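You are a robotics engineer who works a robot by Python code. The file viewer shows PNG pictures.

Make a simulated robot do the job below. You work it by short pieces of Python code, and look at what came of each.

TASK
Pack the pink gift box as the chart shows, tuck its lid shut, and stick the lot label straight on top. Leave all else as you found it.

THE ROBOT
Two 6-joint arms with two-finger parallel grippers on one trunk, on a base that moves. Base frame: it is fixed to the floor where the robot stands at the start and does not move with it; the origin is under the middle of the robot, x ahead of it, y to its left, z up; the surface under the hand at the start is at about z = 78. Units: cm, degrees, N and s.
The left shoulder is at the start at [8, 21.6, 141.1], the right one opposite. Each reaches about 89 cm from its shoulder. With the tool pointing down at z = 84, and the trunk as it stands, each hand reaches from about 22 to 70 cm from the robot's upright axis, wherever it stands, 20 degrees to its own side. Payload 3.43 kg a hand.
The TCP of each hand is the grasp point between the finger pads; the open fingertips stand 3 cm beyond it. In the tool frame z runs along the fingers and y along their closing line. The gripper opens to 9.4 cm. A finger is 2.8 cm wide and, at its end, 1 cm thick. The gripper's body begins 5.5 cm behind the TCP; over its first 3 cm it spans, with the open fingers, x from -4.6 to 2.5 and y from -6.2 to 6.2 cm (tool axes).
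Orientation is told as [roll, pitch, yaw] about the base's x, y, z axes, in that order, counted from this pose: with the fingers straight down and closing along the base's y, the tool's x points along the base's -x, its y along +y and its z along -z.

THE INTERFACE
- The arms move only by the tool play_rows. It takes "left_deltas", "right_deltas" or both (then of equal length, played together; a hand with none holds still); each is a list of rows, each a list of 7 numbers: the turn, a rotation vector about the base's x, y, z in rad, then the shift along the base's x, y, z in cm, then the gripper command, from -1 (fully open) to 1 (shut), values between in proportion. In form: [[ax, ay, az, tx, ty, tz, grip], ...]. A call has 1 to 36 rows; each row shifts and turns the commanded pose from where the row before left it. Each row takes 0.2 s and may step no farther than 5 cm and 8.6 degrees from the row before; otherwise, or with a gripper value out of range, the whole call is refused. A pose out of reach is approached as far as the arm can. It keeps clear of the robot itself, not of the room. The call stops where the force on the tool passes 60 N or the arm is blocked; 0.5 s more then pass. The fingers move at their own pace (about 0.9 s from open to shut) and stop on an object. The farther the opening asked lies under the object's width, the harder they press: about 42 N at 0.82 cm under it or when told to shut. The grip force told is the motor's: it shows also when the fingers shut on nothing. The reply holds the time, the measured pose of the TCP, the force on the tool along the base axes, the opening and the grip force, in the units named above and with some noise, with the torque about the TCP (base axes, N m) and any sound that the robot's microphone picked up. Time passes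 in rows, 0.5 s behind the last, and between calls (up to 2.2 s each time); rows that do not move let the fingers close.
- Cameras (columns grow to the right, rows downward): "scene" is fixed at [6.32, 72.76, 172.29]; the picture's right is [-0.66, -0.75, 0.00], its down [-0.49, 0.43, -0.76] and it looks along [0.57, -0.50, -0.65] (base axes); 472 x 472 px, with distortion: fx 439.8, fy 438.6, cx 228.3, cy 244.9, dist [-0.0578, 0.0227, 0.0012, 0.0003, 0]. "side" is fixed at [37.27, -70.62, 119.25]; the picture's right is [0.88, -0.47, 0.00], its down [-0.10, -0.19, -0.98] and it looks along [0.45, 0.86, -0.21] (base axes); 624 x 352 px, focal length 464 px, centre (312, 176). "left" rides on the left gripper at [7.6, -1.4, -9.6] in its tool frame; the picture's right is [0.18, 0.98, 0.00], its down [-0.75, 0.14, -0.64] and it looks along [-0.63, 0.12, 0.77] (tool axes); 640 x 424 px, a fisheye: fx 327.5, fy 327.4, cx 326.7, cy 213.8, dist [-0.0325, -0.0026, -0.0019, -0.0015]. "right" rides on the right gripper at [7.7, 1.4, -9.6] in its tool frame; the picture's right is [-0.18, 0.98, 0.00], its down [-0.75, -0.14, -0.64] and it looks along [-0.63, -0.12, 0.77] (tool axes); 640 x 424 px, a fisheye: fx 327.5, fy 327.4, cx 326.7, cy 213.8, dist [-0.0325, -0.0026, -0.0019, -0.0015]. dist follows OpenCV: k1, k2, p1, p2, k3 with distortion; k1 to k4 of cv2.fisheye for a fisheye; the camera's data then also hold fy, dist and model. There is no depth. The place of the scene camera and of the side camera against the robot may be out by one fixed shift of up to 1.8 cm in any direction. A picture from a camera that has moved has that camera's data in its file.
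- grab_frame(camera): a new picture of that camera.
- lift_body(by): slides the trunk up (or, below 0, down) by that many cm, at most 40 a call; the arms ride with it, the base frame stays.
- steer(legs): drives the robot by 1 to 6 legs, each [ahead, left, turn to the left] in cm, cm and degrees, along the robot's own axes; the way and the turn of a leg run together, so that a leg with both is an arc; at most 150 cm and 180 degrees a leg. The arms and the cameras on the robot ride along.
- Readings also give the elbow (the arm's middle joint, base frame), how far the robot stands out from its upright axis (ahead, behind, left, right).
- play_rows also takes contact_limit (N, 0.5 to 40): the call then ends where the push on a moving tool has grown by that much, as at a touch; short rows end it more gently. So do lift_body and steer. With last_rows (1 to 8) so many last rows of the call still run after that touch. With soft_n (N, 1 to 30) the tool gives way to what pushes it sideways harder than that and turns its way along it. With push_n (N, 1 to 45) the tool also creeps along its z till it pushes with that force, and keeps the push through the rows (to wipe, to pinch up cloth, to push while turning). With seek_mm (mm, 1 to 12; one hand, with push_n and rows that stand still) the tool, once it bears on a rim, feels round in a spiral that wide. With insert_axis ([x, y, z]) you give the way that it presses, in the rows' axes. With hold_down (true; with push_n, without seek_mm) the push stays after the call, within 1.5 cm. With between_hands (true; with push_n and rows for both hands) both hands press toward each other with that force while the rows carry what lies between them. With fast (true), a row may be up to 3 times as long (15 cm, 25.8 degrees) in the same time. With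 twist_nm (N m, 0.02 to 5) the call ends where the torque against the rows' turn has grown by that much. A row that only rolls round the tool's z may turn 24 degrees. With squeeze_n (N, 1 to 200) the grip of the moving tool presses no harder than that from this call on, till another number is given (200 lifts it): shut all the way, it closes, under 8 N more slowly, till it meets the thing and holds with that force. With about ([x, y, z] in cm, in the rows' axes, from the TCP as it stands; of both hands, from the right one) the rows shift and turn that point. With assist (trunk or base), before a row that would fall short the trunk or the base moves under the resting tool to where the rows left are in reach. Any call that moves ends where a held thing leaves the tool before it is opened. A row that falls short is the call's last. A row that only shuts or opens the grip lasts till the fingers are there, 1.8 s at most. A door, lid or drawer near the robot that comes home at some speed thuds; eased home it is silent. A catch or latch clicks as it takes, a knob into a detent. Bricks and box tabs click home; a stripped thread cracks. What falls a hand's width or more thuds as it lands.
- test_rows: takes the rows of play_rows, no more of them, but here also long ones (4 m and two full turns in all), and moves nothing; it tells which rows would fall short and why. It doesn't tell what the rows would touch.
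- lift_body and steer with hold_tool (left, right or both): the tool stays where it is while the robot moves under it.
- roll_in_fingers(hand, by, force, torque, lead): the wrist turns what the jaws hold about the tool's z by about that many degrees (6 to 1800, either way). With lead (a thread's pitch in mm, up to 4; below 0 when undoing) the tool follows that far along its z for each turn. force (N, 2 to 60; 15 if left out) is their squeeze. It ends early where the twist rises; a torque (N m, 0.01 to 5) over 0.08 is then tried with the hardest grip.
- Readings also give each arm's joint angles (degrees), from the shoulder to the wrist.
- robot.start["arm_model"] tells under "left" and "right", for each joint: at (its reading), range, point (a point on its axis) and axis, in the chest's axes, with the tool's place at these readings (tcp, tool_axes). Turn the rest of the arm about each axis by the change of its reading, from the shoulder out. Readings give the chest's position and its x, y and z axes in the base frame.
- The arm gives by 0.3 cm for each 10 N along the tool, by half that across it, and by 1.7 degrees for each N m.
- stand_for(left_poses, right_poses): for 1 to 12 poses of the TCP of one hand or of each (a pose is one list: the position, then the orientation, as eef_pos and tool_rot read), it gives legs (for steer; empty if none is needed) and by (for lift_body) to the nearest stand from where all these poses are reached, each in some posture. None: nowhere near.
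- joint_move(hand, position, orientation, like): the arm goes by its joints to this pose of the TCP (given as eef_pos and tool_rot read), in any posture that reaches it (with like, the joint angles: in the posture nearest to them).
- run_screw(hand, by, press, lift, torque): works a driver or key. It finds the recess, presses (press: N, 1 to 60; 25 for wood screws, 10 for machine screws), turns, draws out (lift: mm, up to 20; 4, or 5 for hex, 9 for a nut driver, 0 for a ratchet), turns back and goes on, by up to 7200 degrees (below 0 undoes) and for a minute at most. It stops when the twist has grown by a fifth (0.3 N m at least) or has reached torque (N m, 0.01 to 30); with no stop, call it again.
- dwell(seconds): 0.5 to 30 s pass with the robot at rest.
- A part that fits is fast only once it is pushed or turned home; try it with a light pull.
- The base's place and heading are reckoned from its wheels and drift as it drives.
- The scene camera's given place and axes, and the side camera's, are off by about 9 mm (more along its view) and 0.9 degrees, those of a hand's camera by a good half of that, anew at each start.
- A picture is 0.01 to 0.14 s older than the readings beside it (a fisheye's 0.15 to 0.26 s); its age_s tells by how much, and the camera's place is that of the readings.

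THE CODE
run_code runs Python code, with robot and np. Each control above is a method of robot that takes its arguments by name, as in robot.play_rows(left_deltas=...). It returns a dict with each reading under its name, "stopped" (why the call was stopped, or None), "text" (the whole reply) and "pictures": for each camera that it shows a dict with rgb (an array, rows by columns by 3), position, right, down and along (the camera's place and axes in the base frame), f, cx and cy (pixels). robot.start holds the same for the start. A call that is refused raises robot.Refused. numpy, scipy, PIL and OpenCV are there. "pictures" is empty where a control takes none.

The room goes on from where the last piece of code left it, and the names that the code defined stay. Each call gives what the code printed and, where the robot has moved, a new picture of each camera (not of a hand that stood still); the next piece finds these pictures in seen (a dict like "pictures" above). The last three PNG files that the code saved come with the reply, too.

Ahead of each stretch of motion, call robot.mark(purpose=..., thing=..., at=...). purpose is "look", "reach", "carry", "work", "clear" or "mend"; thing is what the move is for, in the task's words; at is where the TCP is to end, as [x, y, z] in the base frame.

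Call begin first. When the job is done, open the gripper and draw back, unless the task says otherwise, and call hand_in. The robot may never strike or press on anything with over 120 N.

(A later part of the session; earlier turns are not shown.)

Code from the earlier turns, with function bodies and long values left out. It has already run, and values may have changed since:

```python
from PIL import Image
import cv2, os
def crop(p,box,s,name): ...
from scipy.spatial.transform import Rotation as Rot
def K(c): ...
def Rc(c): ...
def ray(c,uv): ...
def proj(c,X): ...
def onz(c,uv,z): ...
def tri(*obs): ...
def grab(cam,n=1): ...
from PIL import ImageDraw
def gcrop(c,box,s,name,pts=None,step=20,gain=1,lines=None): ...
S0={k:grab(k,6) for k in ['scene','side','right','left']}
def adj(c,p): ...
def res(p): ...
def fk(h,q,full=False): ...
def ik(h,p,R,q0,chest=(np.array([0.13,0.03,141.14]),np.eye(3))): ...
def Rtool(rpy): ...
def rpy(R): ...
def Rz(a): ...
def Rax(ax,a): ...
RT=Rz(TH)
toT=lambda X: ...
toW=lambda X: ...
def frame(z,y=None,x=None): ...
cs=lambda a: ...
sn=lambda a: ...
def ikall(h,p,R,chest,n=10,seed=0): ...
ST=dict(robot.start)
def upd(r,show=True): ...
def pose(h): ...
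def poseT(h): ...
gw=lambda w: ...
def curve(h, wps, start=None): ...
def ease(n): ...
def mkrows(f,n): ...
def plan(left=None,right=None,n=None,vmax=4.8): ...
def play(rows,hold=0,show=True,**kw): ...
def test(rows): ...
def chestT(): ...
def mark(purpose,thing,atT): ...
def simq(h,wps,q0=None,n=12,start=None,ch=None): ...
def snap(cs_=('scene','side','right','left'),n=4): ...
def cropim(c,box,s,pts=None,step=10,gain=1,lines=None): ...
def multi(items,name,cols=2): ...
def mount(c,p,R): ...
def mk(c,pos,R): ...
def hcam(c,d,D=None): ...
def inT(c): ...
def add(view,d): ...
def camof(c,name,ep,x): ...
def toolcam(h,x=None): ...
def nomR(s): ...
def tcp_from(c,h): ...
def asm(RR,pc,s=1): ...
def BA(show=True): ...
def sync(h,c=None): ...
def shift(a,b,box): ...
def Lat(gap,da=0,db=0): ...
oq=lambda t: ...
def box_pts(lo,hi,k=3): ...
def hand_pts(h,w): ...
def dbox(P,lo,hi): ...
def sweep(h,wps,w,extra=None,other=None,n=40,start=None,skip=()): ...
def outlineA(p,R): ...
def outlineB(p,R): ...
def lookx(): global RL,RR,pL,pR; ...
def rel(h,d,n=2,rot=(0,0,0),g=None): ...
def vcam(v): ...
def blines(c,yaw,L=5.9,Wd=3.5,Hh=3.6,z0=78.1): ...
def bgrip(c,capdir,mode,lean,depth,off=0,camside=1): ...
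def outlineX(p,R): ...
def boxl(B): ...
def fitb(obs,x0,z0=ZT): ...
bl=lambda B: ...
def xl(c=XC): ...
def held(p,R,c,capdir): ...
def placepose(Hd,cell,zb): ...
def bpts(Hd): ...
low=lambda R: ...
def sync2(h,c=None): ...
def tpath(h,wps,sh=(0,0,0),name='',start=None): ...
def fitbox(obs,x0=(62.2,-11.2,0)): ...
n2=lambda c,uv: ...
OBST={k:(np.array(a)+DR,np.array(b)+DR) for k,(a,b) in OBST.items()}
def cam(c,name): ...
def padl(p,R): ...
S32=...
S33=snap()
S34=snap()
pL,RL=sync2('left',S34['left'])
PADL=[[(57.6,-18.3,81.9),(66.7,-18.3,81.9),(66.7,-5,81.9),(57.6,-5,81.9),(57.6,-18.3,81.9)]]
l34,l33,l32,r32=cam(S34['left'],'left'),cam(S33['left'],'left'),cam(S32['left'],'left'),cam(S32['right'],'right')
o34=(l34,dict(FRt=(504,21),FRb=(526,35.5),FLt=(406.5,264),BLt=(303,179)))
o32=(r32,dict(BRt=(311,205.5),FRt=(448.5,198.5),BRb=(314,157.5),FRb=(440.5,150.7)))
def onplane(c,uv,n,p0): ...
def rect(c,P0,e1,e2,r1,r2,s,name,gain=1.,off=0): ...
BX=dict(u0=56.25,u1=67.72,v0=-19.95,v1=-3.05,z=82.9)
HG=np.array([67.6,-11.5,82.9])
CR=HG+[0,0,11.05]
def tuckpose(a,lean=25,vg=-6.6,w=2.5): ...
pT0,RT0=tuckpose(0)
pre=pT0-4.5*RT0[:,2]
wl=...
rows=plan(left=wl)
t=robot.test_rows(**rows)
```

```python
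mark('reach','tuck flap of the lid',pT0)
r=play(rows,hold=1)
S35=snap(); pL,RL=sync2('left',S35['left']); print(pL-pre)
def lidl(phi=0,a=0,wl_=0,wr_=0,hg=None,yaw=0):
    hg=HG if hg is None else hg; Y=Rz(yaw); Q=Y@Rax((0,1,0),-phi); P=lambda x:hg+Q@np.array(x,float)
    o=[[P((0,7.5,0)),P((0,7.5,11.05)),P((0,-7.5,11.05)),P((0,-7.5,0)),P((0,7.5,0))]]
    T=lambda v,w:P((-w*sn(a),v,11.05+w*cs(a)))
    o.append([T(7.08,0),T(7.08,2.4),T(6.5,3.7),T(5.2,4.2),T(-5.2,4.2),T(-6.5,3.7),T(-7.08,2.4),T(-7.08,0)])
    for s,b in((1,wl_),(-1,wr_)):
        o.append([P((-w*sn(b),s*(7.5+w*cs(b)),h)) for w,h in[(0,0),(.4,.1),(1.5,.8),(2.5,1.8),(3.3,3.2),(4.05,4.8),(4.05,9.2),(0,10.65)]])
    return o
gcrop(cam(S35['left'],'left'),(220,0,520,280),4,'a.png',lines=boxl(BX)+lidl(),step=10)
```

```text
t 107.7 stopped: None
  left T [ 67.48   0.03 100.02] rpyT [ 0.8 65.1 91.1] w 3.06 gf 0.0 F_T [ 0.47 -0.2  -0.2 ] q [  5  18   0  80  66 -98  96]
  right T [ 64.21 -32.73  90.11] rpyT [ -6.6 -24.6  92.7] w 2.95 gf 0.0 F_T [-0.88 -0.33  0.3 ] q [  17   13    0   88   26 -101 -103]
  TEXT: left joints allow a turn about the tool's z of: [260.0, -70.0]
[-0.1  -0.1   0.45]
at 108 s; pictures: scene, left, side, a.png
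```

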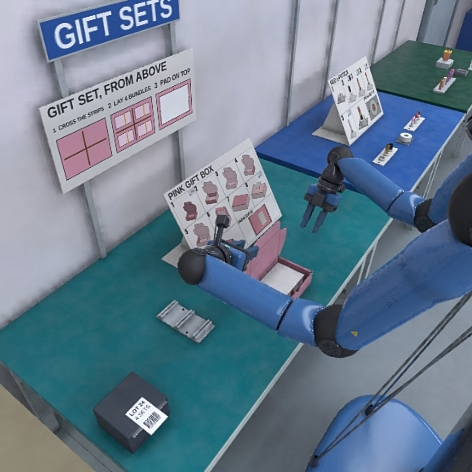

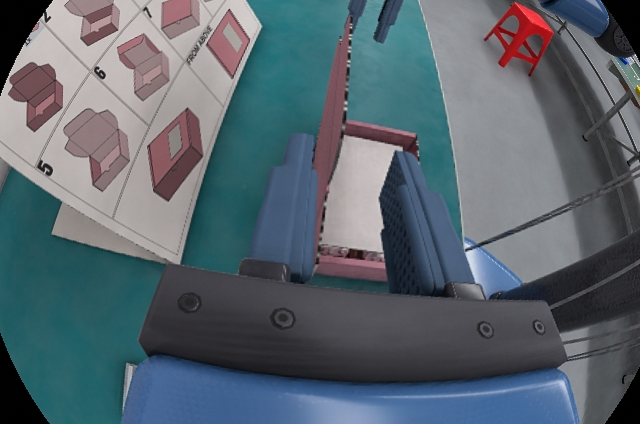

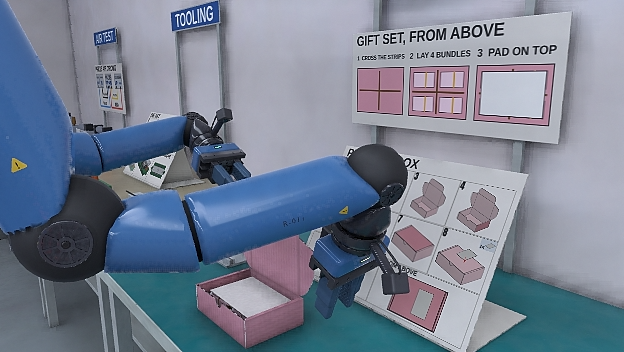

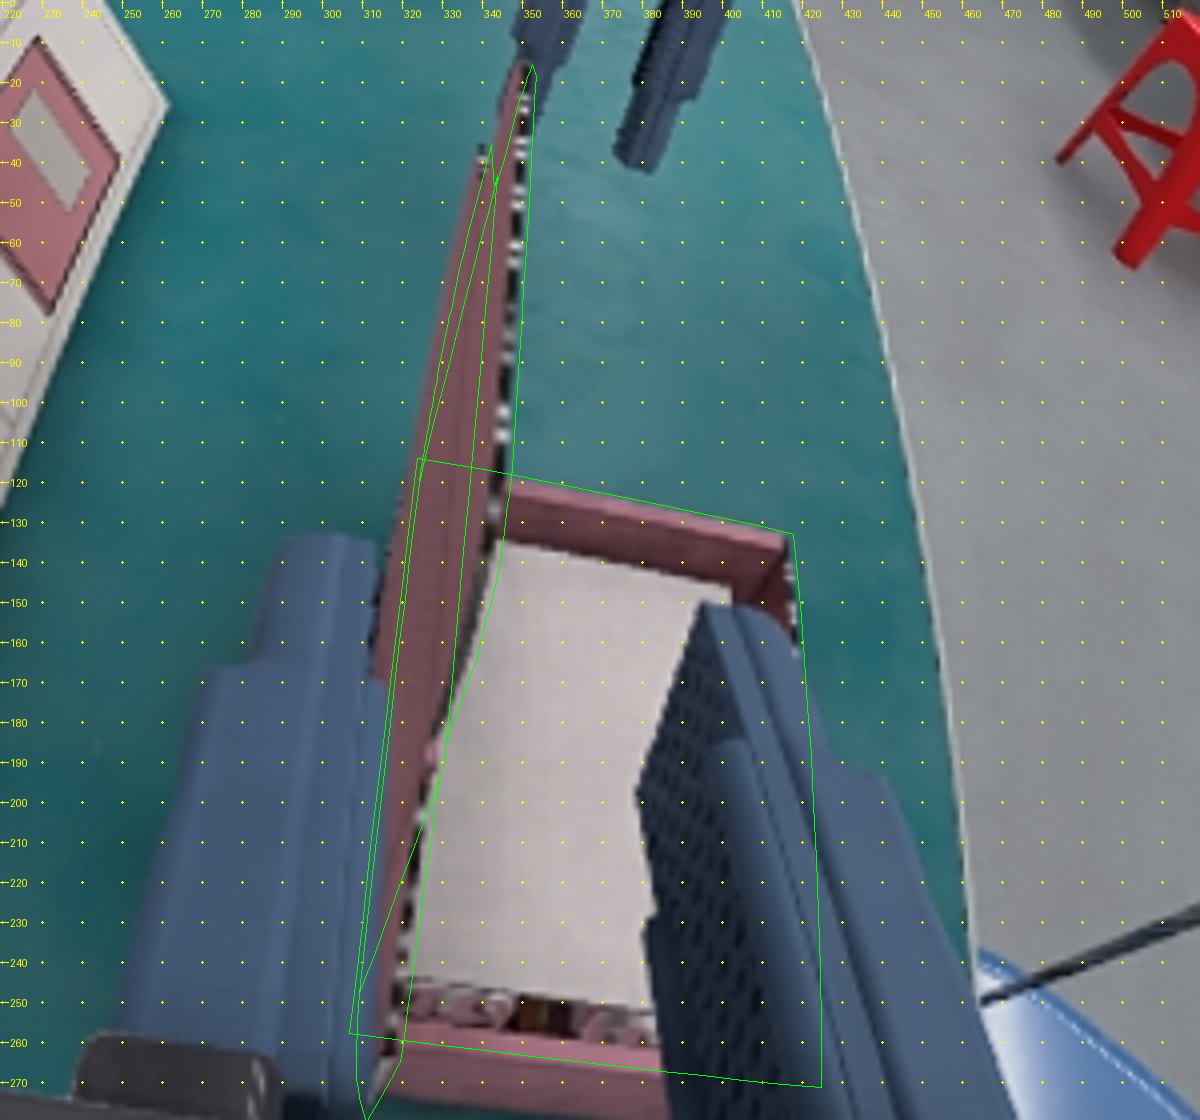

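```python
HG=np.array([67.72,-11.45,82.9]); CR=HG+[0,0,11.05]
pT0,RT0=tuckpose(0)
mark('reach','tuck flap of the lid',pT0)
r=play(plan(left=[(pT0,RT0,gw(1.6))],n=4),hold=1,show=False)
pL,RL=sync2('left'); print(pL-pT0)
r=play({'left_deltas':[[0,0,0,0,0,0,gw(0.02)]]},hold=1,squeeze_n=8)
S36=snap(); pL,RL=sync2('left',S36['left']); print(pL-pT0)
gcrop(cam(S36['left'],'left'),(260,0,500,260),4,'a.png',lines=boxl(BX)+lidl(),step=10)
```

```text
[ 0.02 -0.03 -0.35]
t 110.0 stopped: None
  left T [67.76 -3.9  97.33] rpyT [ 0.4 64.9 90. ] w 0.09 gf 30.2 F_T [ 0.1  -1.04  1.7 ] q [  0  19   0  74  65 -92  93]
  right T [ 64.19 -32.73  90.11] rpyT [ -6.6 -24.6  92.7] w 2.95 gf 0.1 F_T [-0.53 -0.61 -0.1 ] q [  17   13    0   88   26 -101 -103]
  TEXT: left joints allow a turn about the tool's z of: [260.0, -80.0]
[ 0.07 -0.02 -0.3 ]
at 110 s; pictures: scene, left, side, a.png
```

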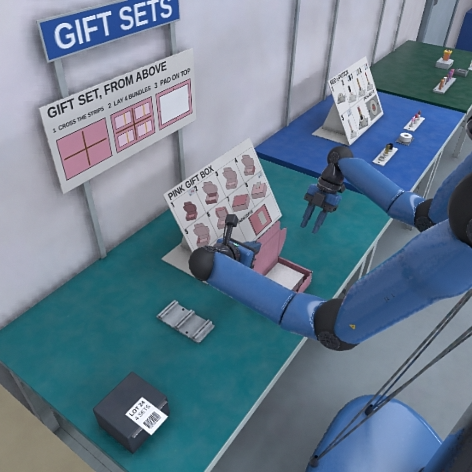

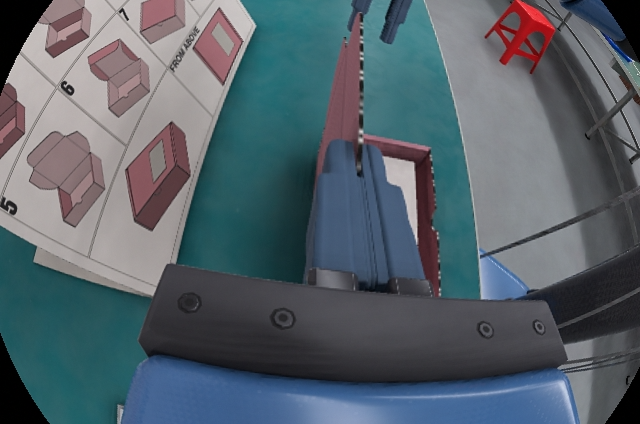

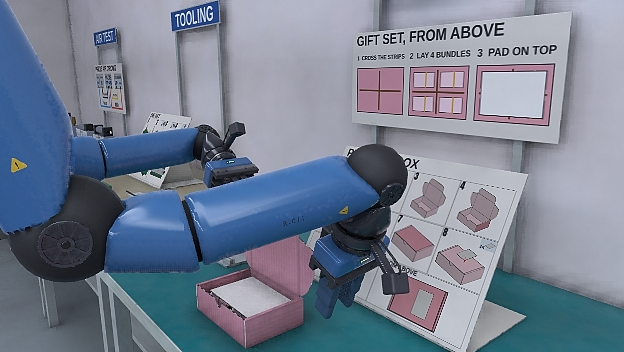

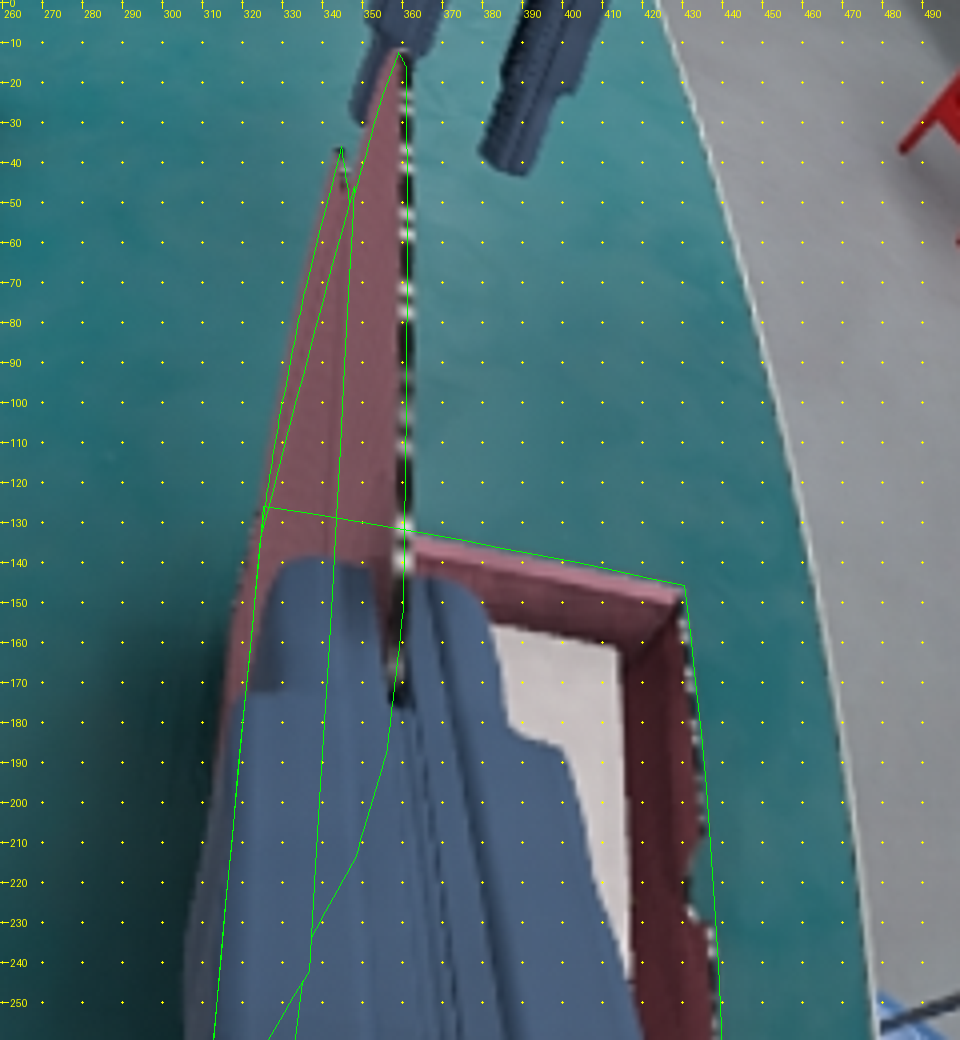

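```python
pT,RTk=pL.copy(),RL.copy(); CRk=CR+[0.0,0,0]
def foldpose(a,bias=.15):
    Q=Rax((0,1,0),-a); return CRk+Q@(pT-CRk)+[0,0,bias*min(1,a/30)],Q@RTk
mark('work','tuck flap of the lid',foldpose(120)[0])
r=play(plan(left=[foldpose(a) for a in range(10,71,10)],n=11),hold=2,contact_limit=10)
print(ST['left_ft_torque'])
S37=snap(); pL,RL=sync2('left',S37['left']); print(pL-foldpose(70)[0])
multi([(cam(S37['scene'],'scene'),(225,205,335,325),6,dict(lines=lidl(0,70))),(cam(S37['side'],'side'),(185,225,325,352),5,dict(lines=lidl(0,70)+boxl(BX)))],'a.png')
gcrop(cam(S37['left'],'left'),(140,0,540,300),3,'b.png',lines=boxl(BX)+lidl(0,70),step=20)
```

```text
t 113.2 stopped: None
  left T [64.59 -3.97 95.27] rpyT [-80.8  17.9  26.5] w 0.09 gf 30.3 F_T [-0.73 -1.08  0.6 ] q [  0   1   0  84  83 -66  16]
  right T [ 64.2  -32.73  90.1 ] rpyT [ -6.6 -24.6  92.7] w 2.95 gf 0.1 F_T [ 0.06 -0.22 -0.4 ] q [  17   13    0   88   26 -101 -103]
  TEXT: left joints allow a turn about the tool's z of: [180.0, -150.0]
[0.08, 0.09, 0.02]
[ 0.12 -0.03  0.02]
at 113 s; pictures: scene, left, side, a.png, b.png
```

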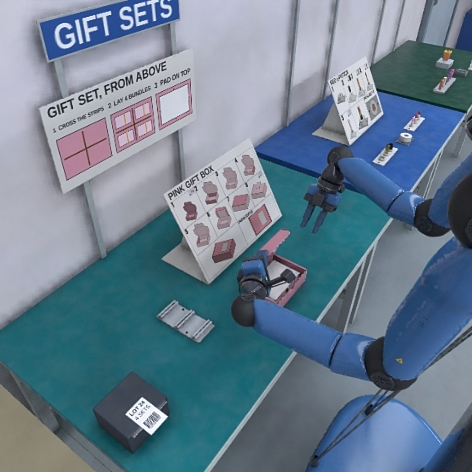

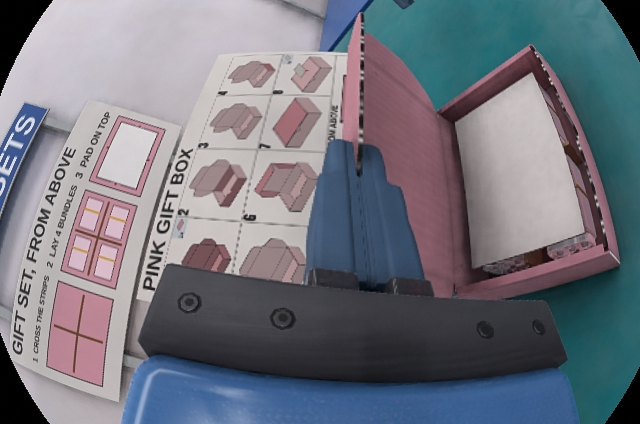

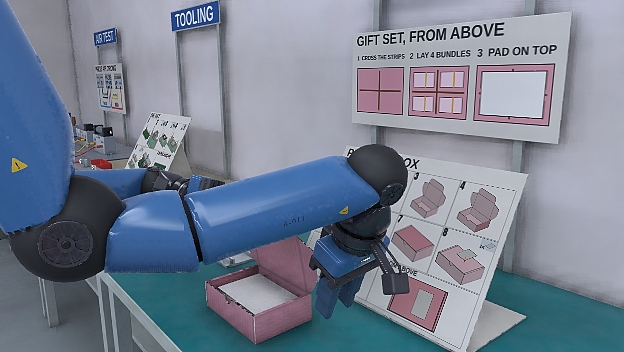

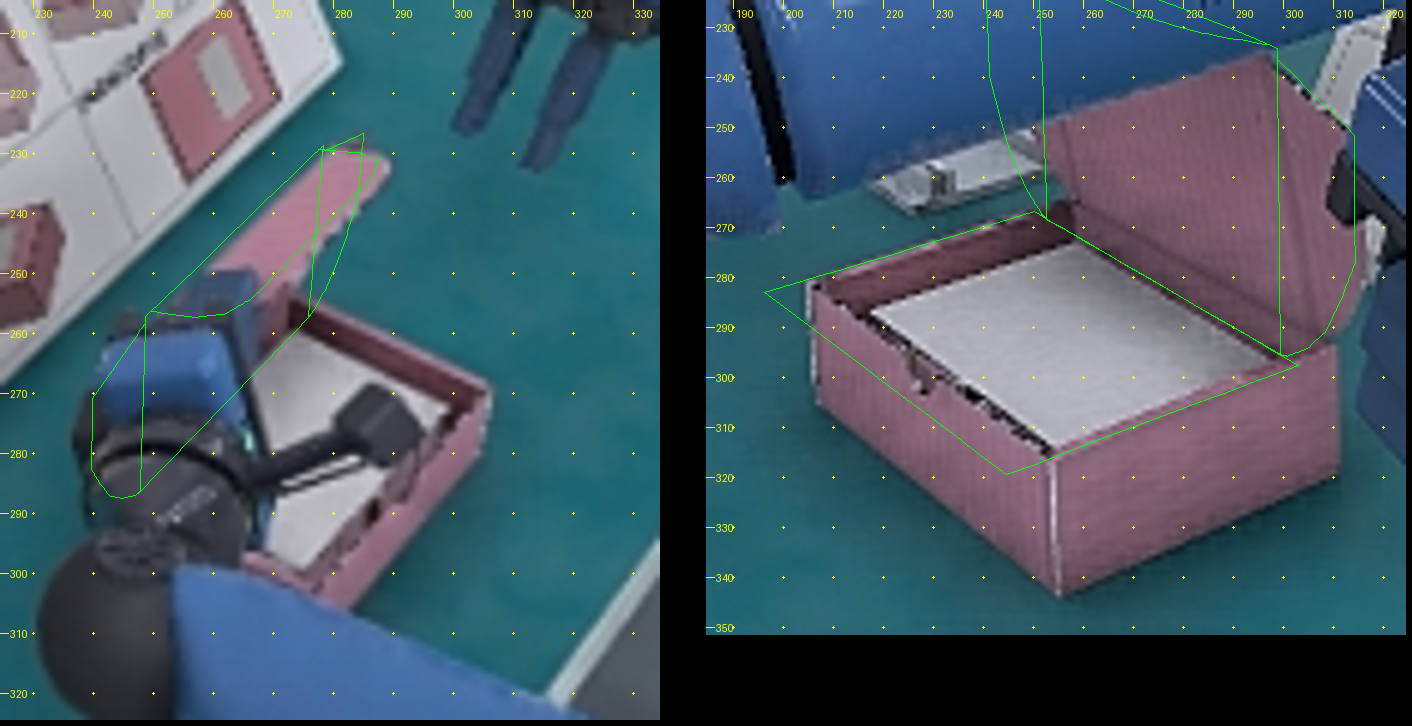

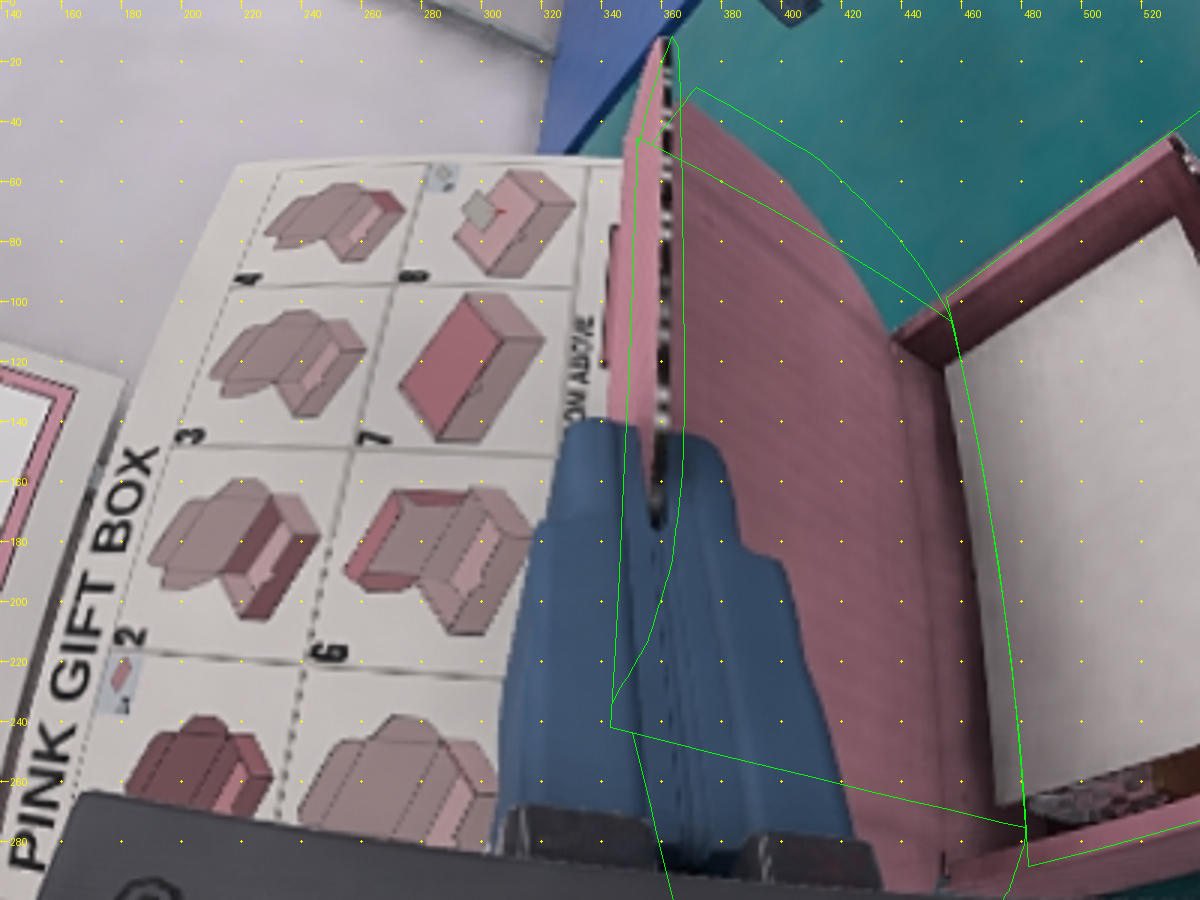

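```python
l37,s37,r37=cam(S37['left'],'left'),cam(S37['side'],'side'),cam(S37['right'],'right')
multi([(l37,(420,30,640,310),4,dict(step=10)),(r37,(270,130,460,310),4.5)],'a.png')
print(fitbox([(s37,dict(FLt=(205,280.5),FLb=(206,305),FRt=(254,315.5),FRb=(255,344),BRb=(311.3,319.5),BRt=(311,293.5)))]),fitbox([(cam(S34['side'],'side'),dict(FLt=(196,284),FLb=(197,308),FRt=(244.5,319.5),FRb=(245.3,348),BRb=(303,323.5),BRt=(302.7,297.5)))]))
```

```text
(array([ 63.7 , -11.51,   0.38]), np.float64(0.3486147494556562)) (array([ 61.85, -11.62,   0.4 ]), np.float64(0.23478308641495715))
at 113 s; pictures: a.png
```

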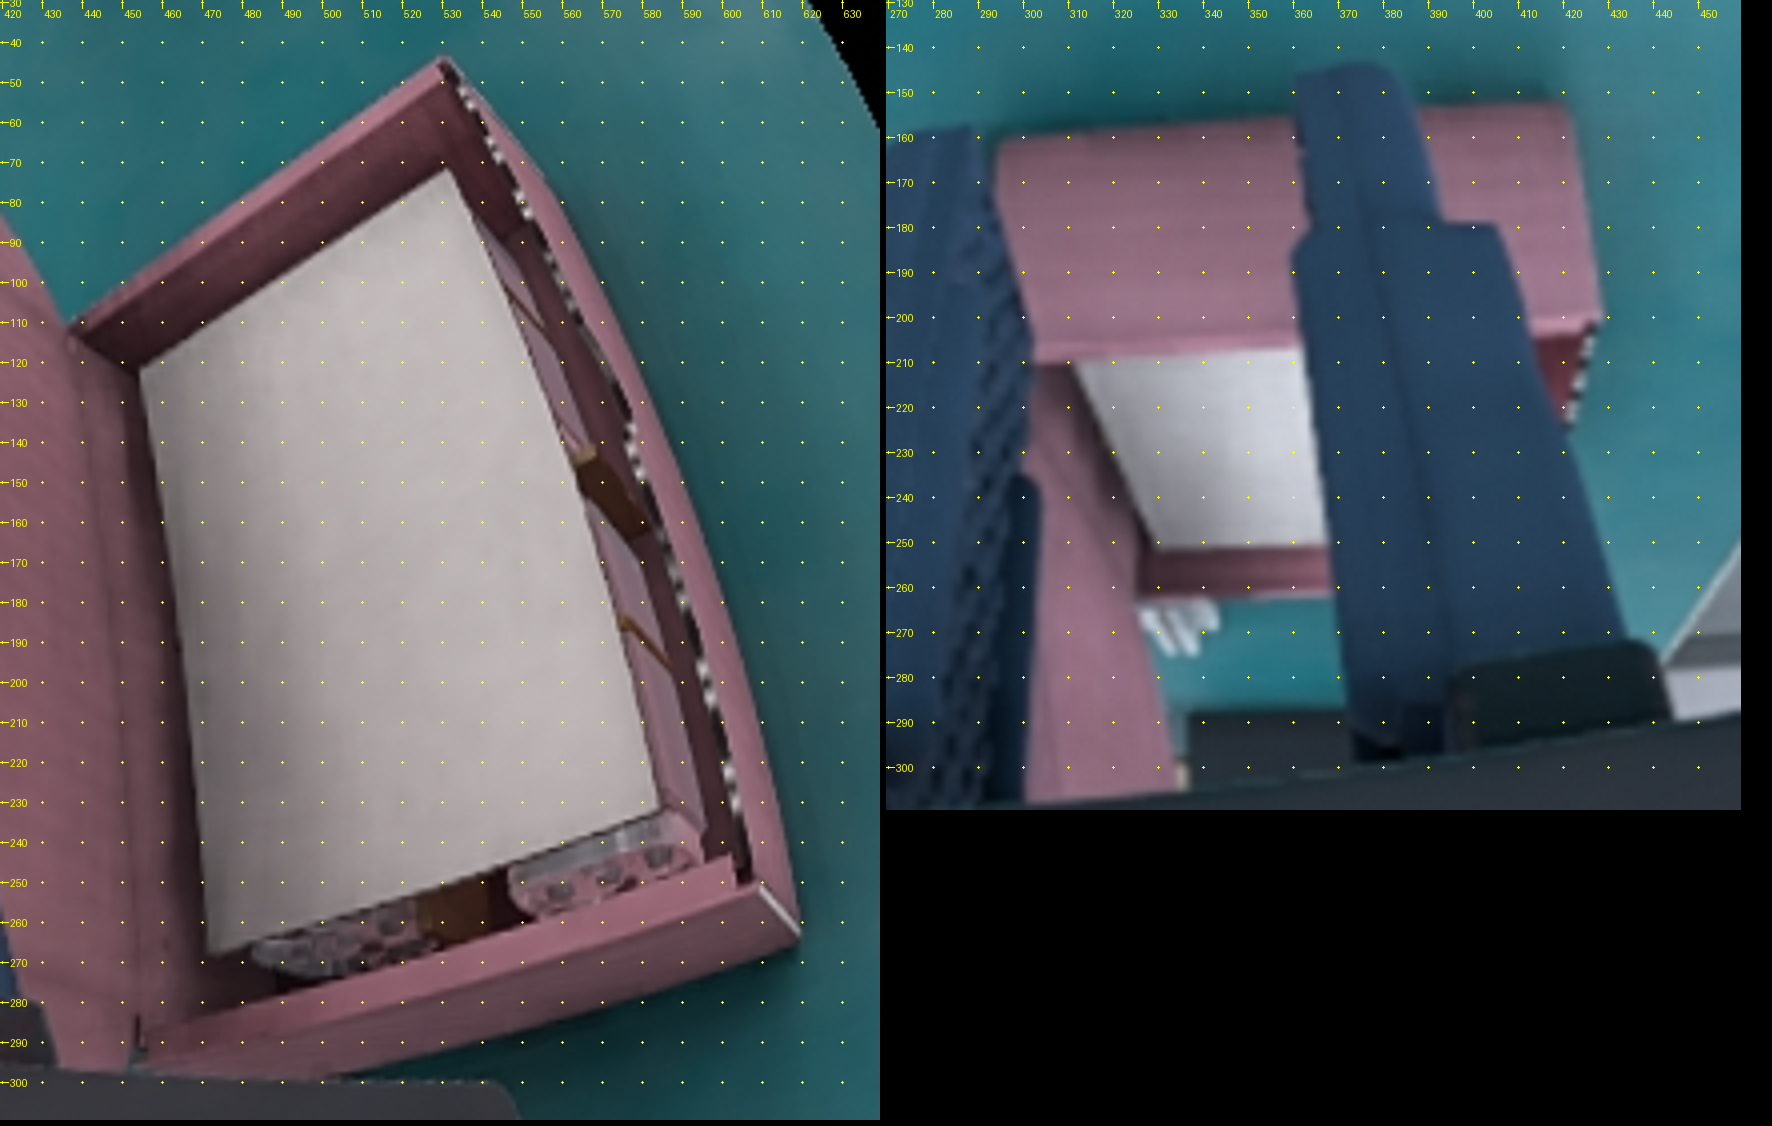

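```python
fr=fitbox([(r37,dict(FRt=(429,200.5),FRb=(421,152),BRb=(294,160.5)))]); fl=fitbox([(l37,dict(FRt=(530.5,43),BRt=(435,111),FLt=(608.5,250.5),FLb=(619.5,264),BLt=(452,294)))]); print(fr,fl)
print('pad',onz(l37,[(532,71),(585,232),(471.5,269),(454.5,121.5)],81.9))
pR,RR=sync2('right',S37['right'])
RH=frame((0,sn(33),-cs(33)),x=(0,-1,0)); uw=fr[0][0]-5.65
pH=np.array([uw,-16.0,82.1+1.35*sn(33)])-2.9*RH[:,2]; print(pH)
wr=[((59.5,-25,89.5),RH,gw(1.6)),(pH+[0,-.5,2.3],RH,gw(1.1))]
oth=np.r_[pL+hand_pts('left',.1)@RL.T,foldpose(122)[0]+hand_pts('left',.1)@foldpose(122)[1].T]
sweep('right',wr+[(pH,RH)],1.1,other=oth)
rows=plan(right=wr); t=robot.test_rows(**rows); print(t['text'])
if 'short' not in t['text']:
    mark('reach','pink gift box',pH)
    r=play(rows,hold=1)
    S38=snap(('right','side')); pR,RR=sync2('right',S38['right']); print(pR-pH)
    gcrop(cam(S38['right'],'right'),(220,40,460,280),4.5,'a.png',lines=[[(uw,-19.9,82.9),(uw,-3,82.9)]],step=10)
```

```text
(array([ 63.93, -11.54,  -0.08]), np.float64(0.9790719337813224)) (array([ 64.32, -11.51,  -0.16]), np.float64(1.2455734040725446))
pad [[ 59.87 -18.29  81.9 ]
 [ 59.99  -4.84  81.9 ]
 [ 69.29  -4.92  81.9 ]
 [ 69.05 -18.59  81.9 ]]
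[ 58.28 -17.58  85.27]
right {'lid': (3.6, 0.73), 'tuck': (3.8, 0.88), 'box': (0.0, 0.98), 'disp': (50.5, 1.0), 'rack': (26.3, 1.0), 'table': (3.9, 1.0), 'chart': (12.0, 0.0), 'lid2': (3.7, 0.78), 'other': (10.5, 0.98)}
every row is in reach
t 114.7 stopped: None
  left T [64.59 -3.97 95.29] rpyT [-80.8  17.9  26.5] w 0.09 gf 30.6 F_T [-0.02 -0.61 -0.5 ] q [  0   1   0  84  83 -66  16]
  right T [ 58.78 -17.75  87.67] rpyT [ -0.5 -33.1  90.4] w 1.07 gf 0.1 F_T [-0.71  0.55 -0.5 ] q [  0   4   0  92  33 -95 -88]
  TEXT: right joints allow a turn about the tool's z of: [260.0, -80.0]
[ 0.49 -0.29  2.48]
at 115 s; pictures: scene, right, side, a.png
```

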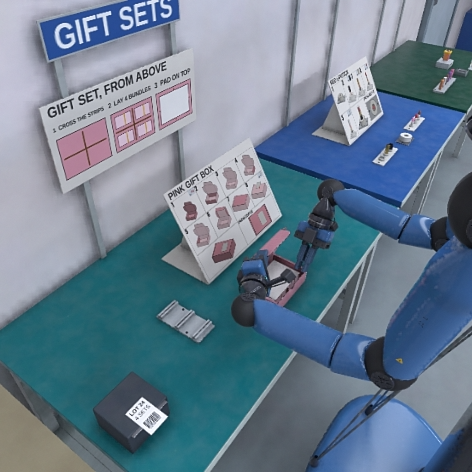

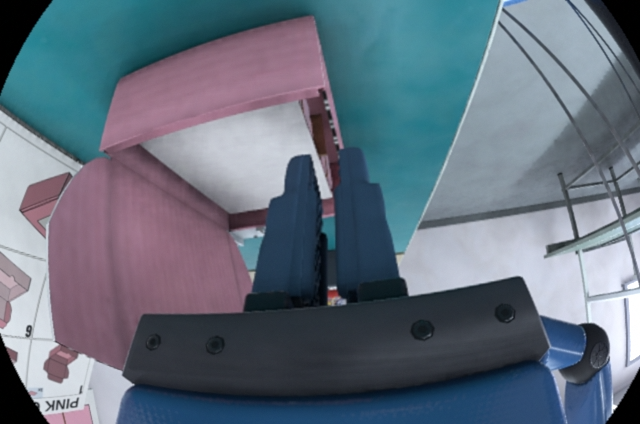

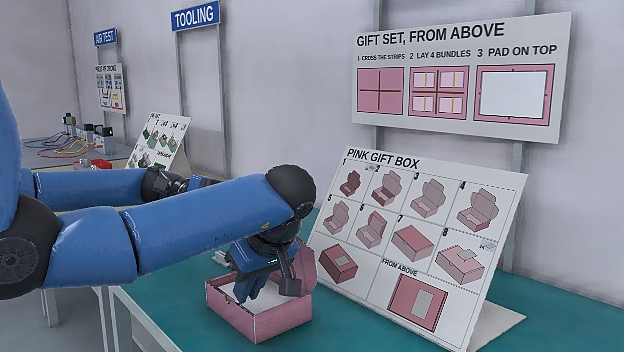

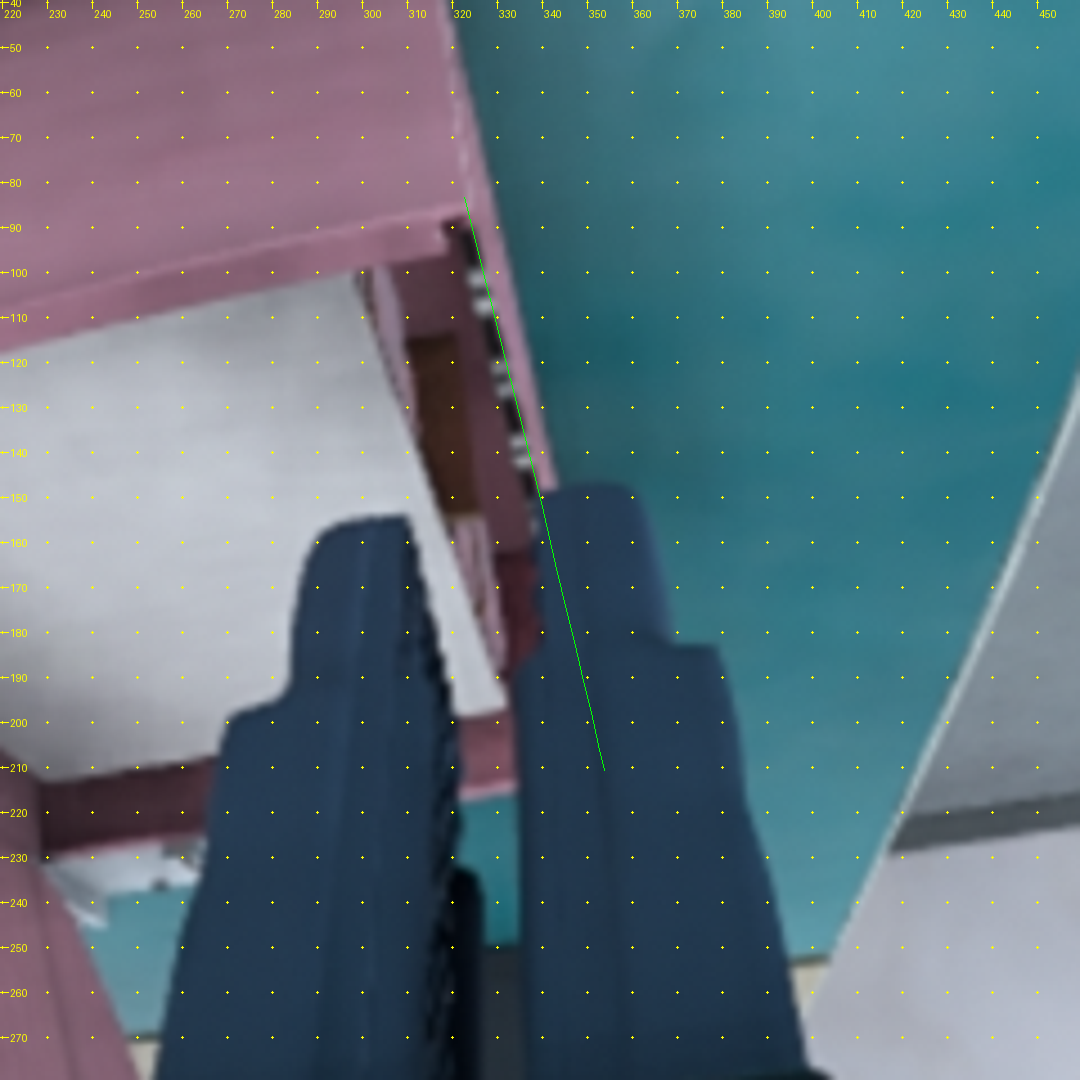

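```python
mark('reach','pink gift box',pH)
rows={'right_deltas':rel('right',[-.3,.1,-.4],1,g=gw(1.2))['right_deltas']+rel('right',[0,.2,-1.95],4,g=gw(1.2))['right_deltas']}
r=play(rows,hold=1,contact_limit=3)
S39=snap(('right',)); pR,RR=sync2('right',S39['right']); print(pR-pH)
gcrop(cam(S39['right'],'right'),(220,60,460,280),4.5,'a.png',lines=[[(uw,-19.9,82.9),(uw,-3,82.9)]],step=10)
```

```text
t 116.2 stopped: None
  left T [64.6  -3.97 95.28] rpyT [-80.8  17.9  26.5] w 0.09 gf 30.7 F_T [ 0.1  -1.04  0.  ] q [  0   1   0  84  83 -66  16]
  right T [ 58.07 -17.67  85.24] rpyT [ -0.3 -33.1  90.3] w 1.15 gf 0.1 F_T [-0.96 -0.21  1.2 ] q [  0   3   0  89  33 -92 -90]
  TEXT: right joints allow a turn about the tool's z of: [260.0, -80.0]
[-0.21 -0.13  0.  ]
at 116 s; pictures: scene, right, side, a.png
```

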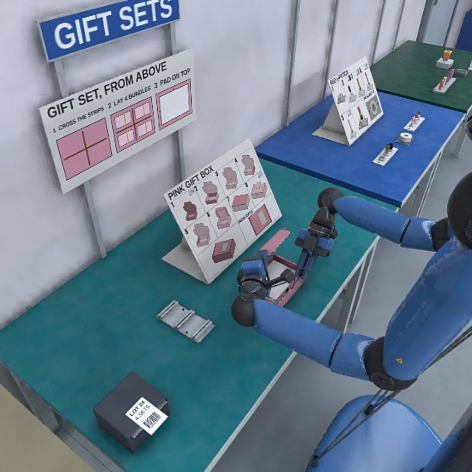

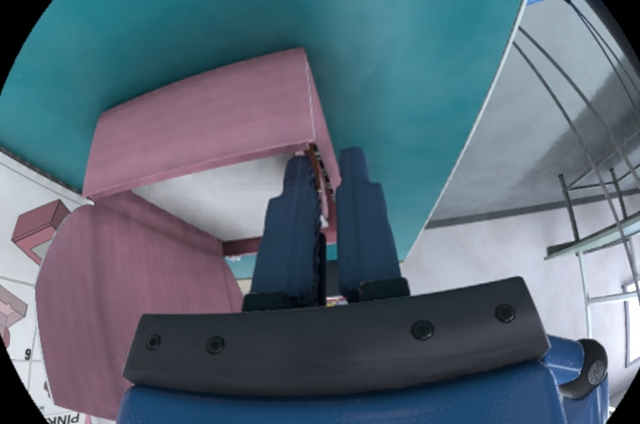

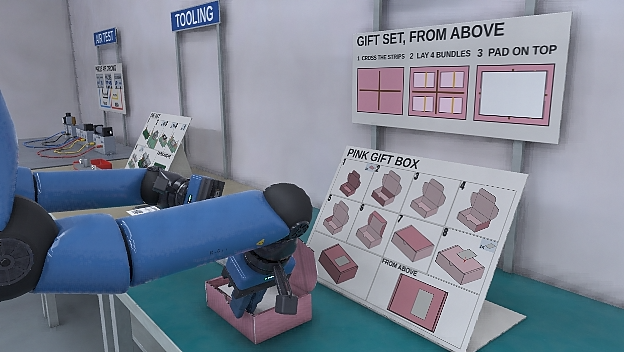

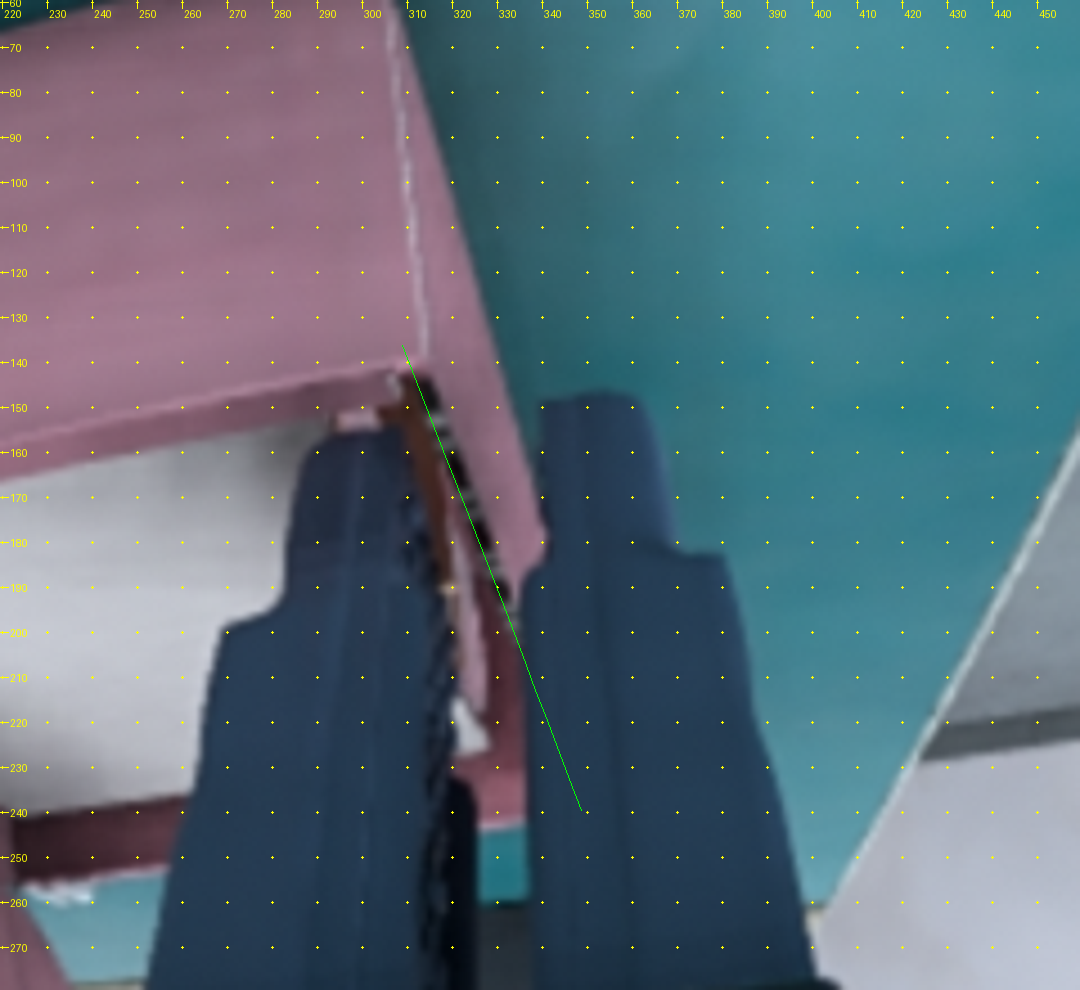

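```python
ST['left_eef_pos']=toW(foldpose(70)[0]); ST['left_tool_rot']=rpy(RT@foldpose(70)[1])
rows=plan(left=[foldpose(a,.08) for a in range(80,121,10)],right=[(pR+[-2.15,0,0],RR)],n=9)
mark('work','tuck flap of the lid',foldpose(120)[0])
r=play(rows,hold=3,contact_limit=10)
print(toT(ST['left_ft_torque']),toT(ST['right_ft_torque']))
S40=snap(); pL,RL=sync2('left',S40['left']); pR,RR=sync2('right',S40['right']); print(pL-foldpose(120)[0])
gcrop(cam(S40['left'],'left'),(240,0,640,400),2.8,'a.png',lines=boxl(BX)+lidl(0,120),step=20)
gcrop(cam(S40['side'],'side'),(185,225,325,352),6,'b.png',lines=lidl(0,120)+boxl(BX))
```

```text
t 119.0 stopped: None
  left T [64.63 -3.8  92.42] rpyT [-103.6  -27.3   27.8] w 0.09 gf 30.7 F_T [-0.69  0.65  1.5 ] q [  1  10   0  52 111 -78 -60]
  right T [ 55.95 -17.81  85.14] rpyT [ -0.6 -33.1  90.5] w 1.22 gf 1.1 F_T [ 3.33 -1.18  0.1 ] q [  0   0   0  93  33 -92 -90]
  TEXT: left joints allow a turn about the tool's z of: [110.0, -230.0] | right joints allow a turn about the tool's z of: [260.0, -80.0]
[ 0.19 -0.03 -0.22] [-0.01 -0.13  0.01]
[-0.1   0.13 -0.05]
at 119 s; pictures: scene, right, left, side, a.png, b.png
```

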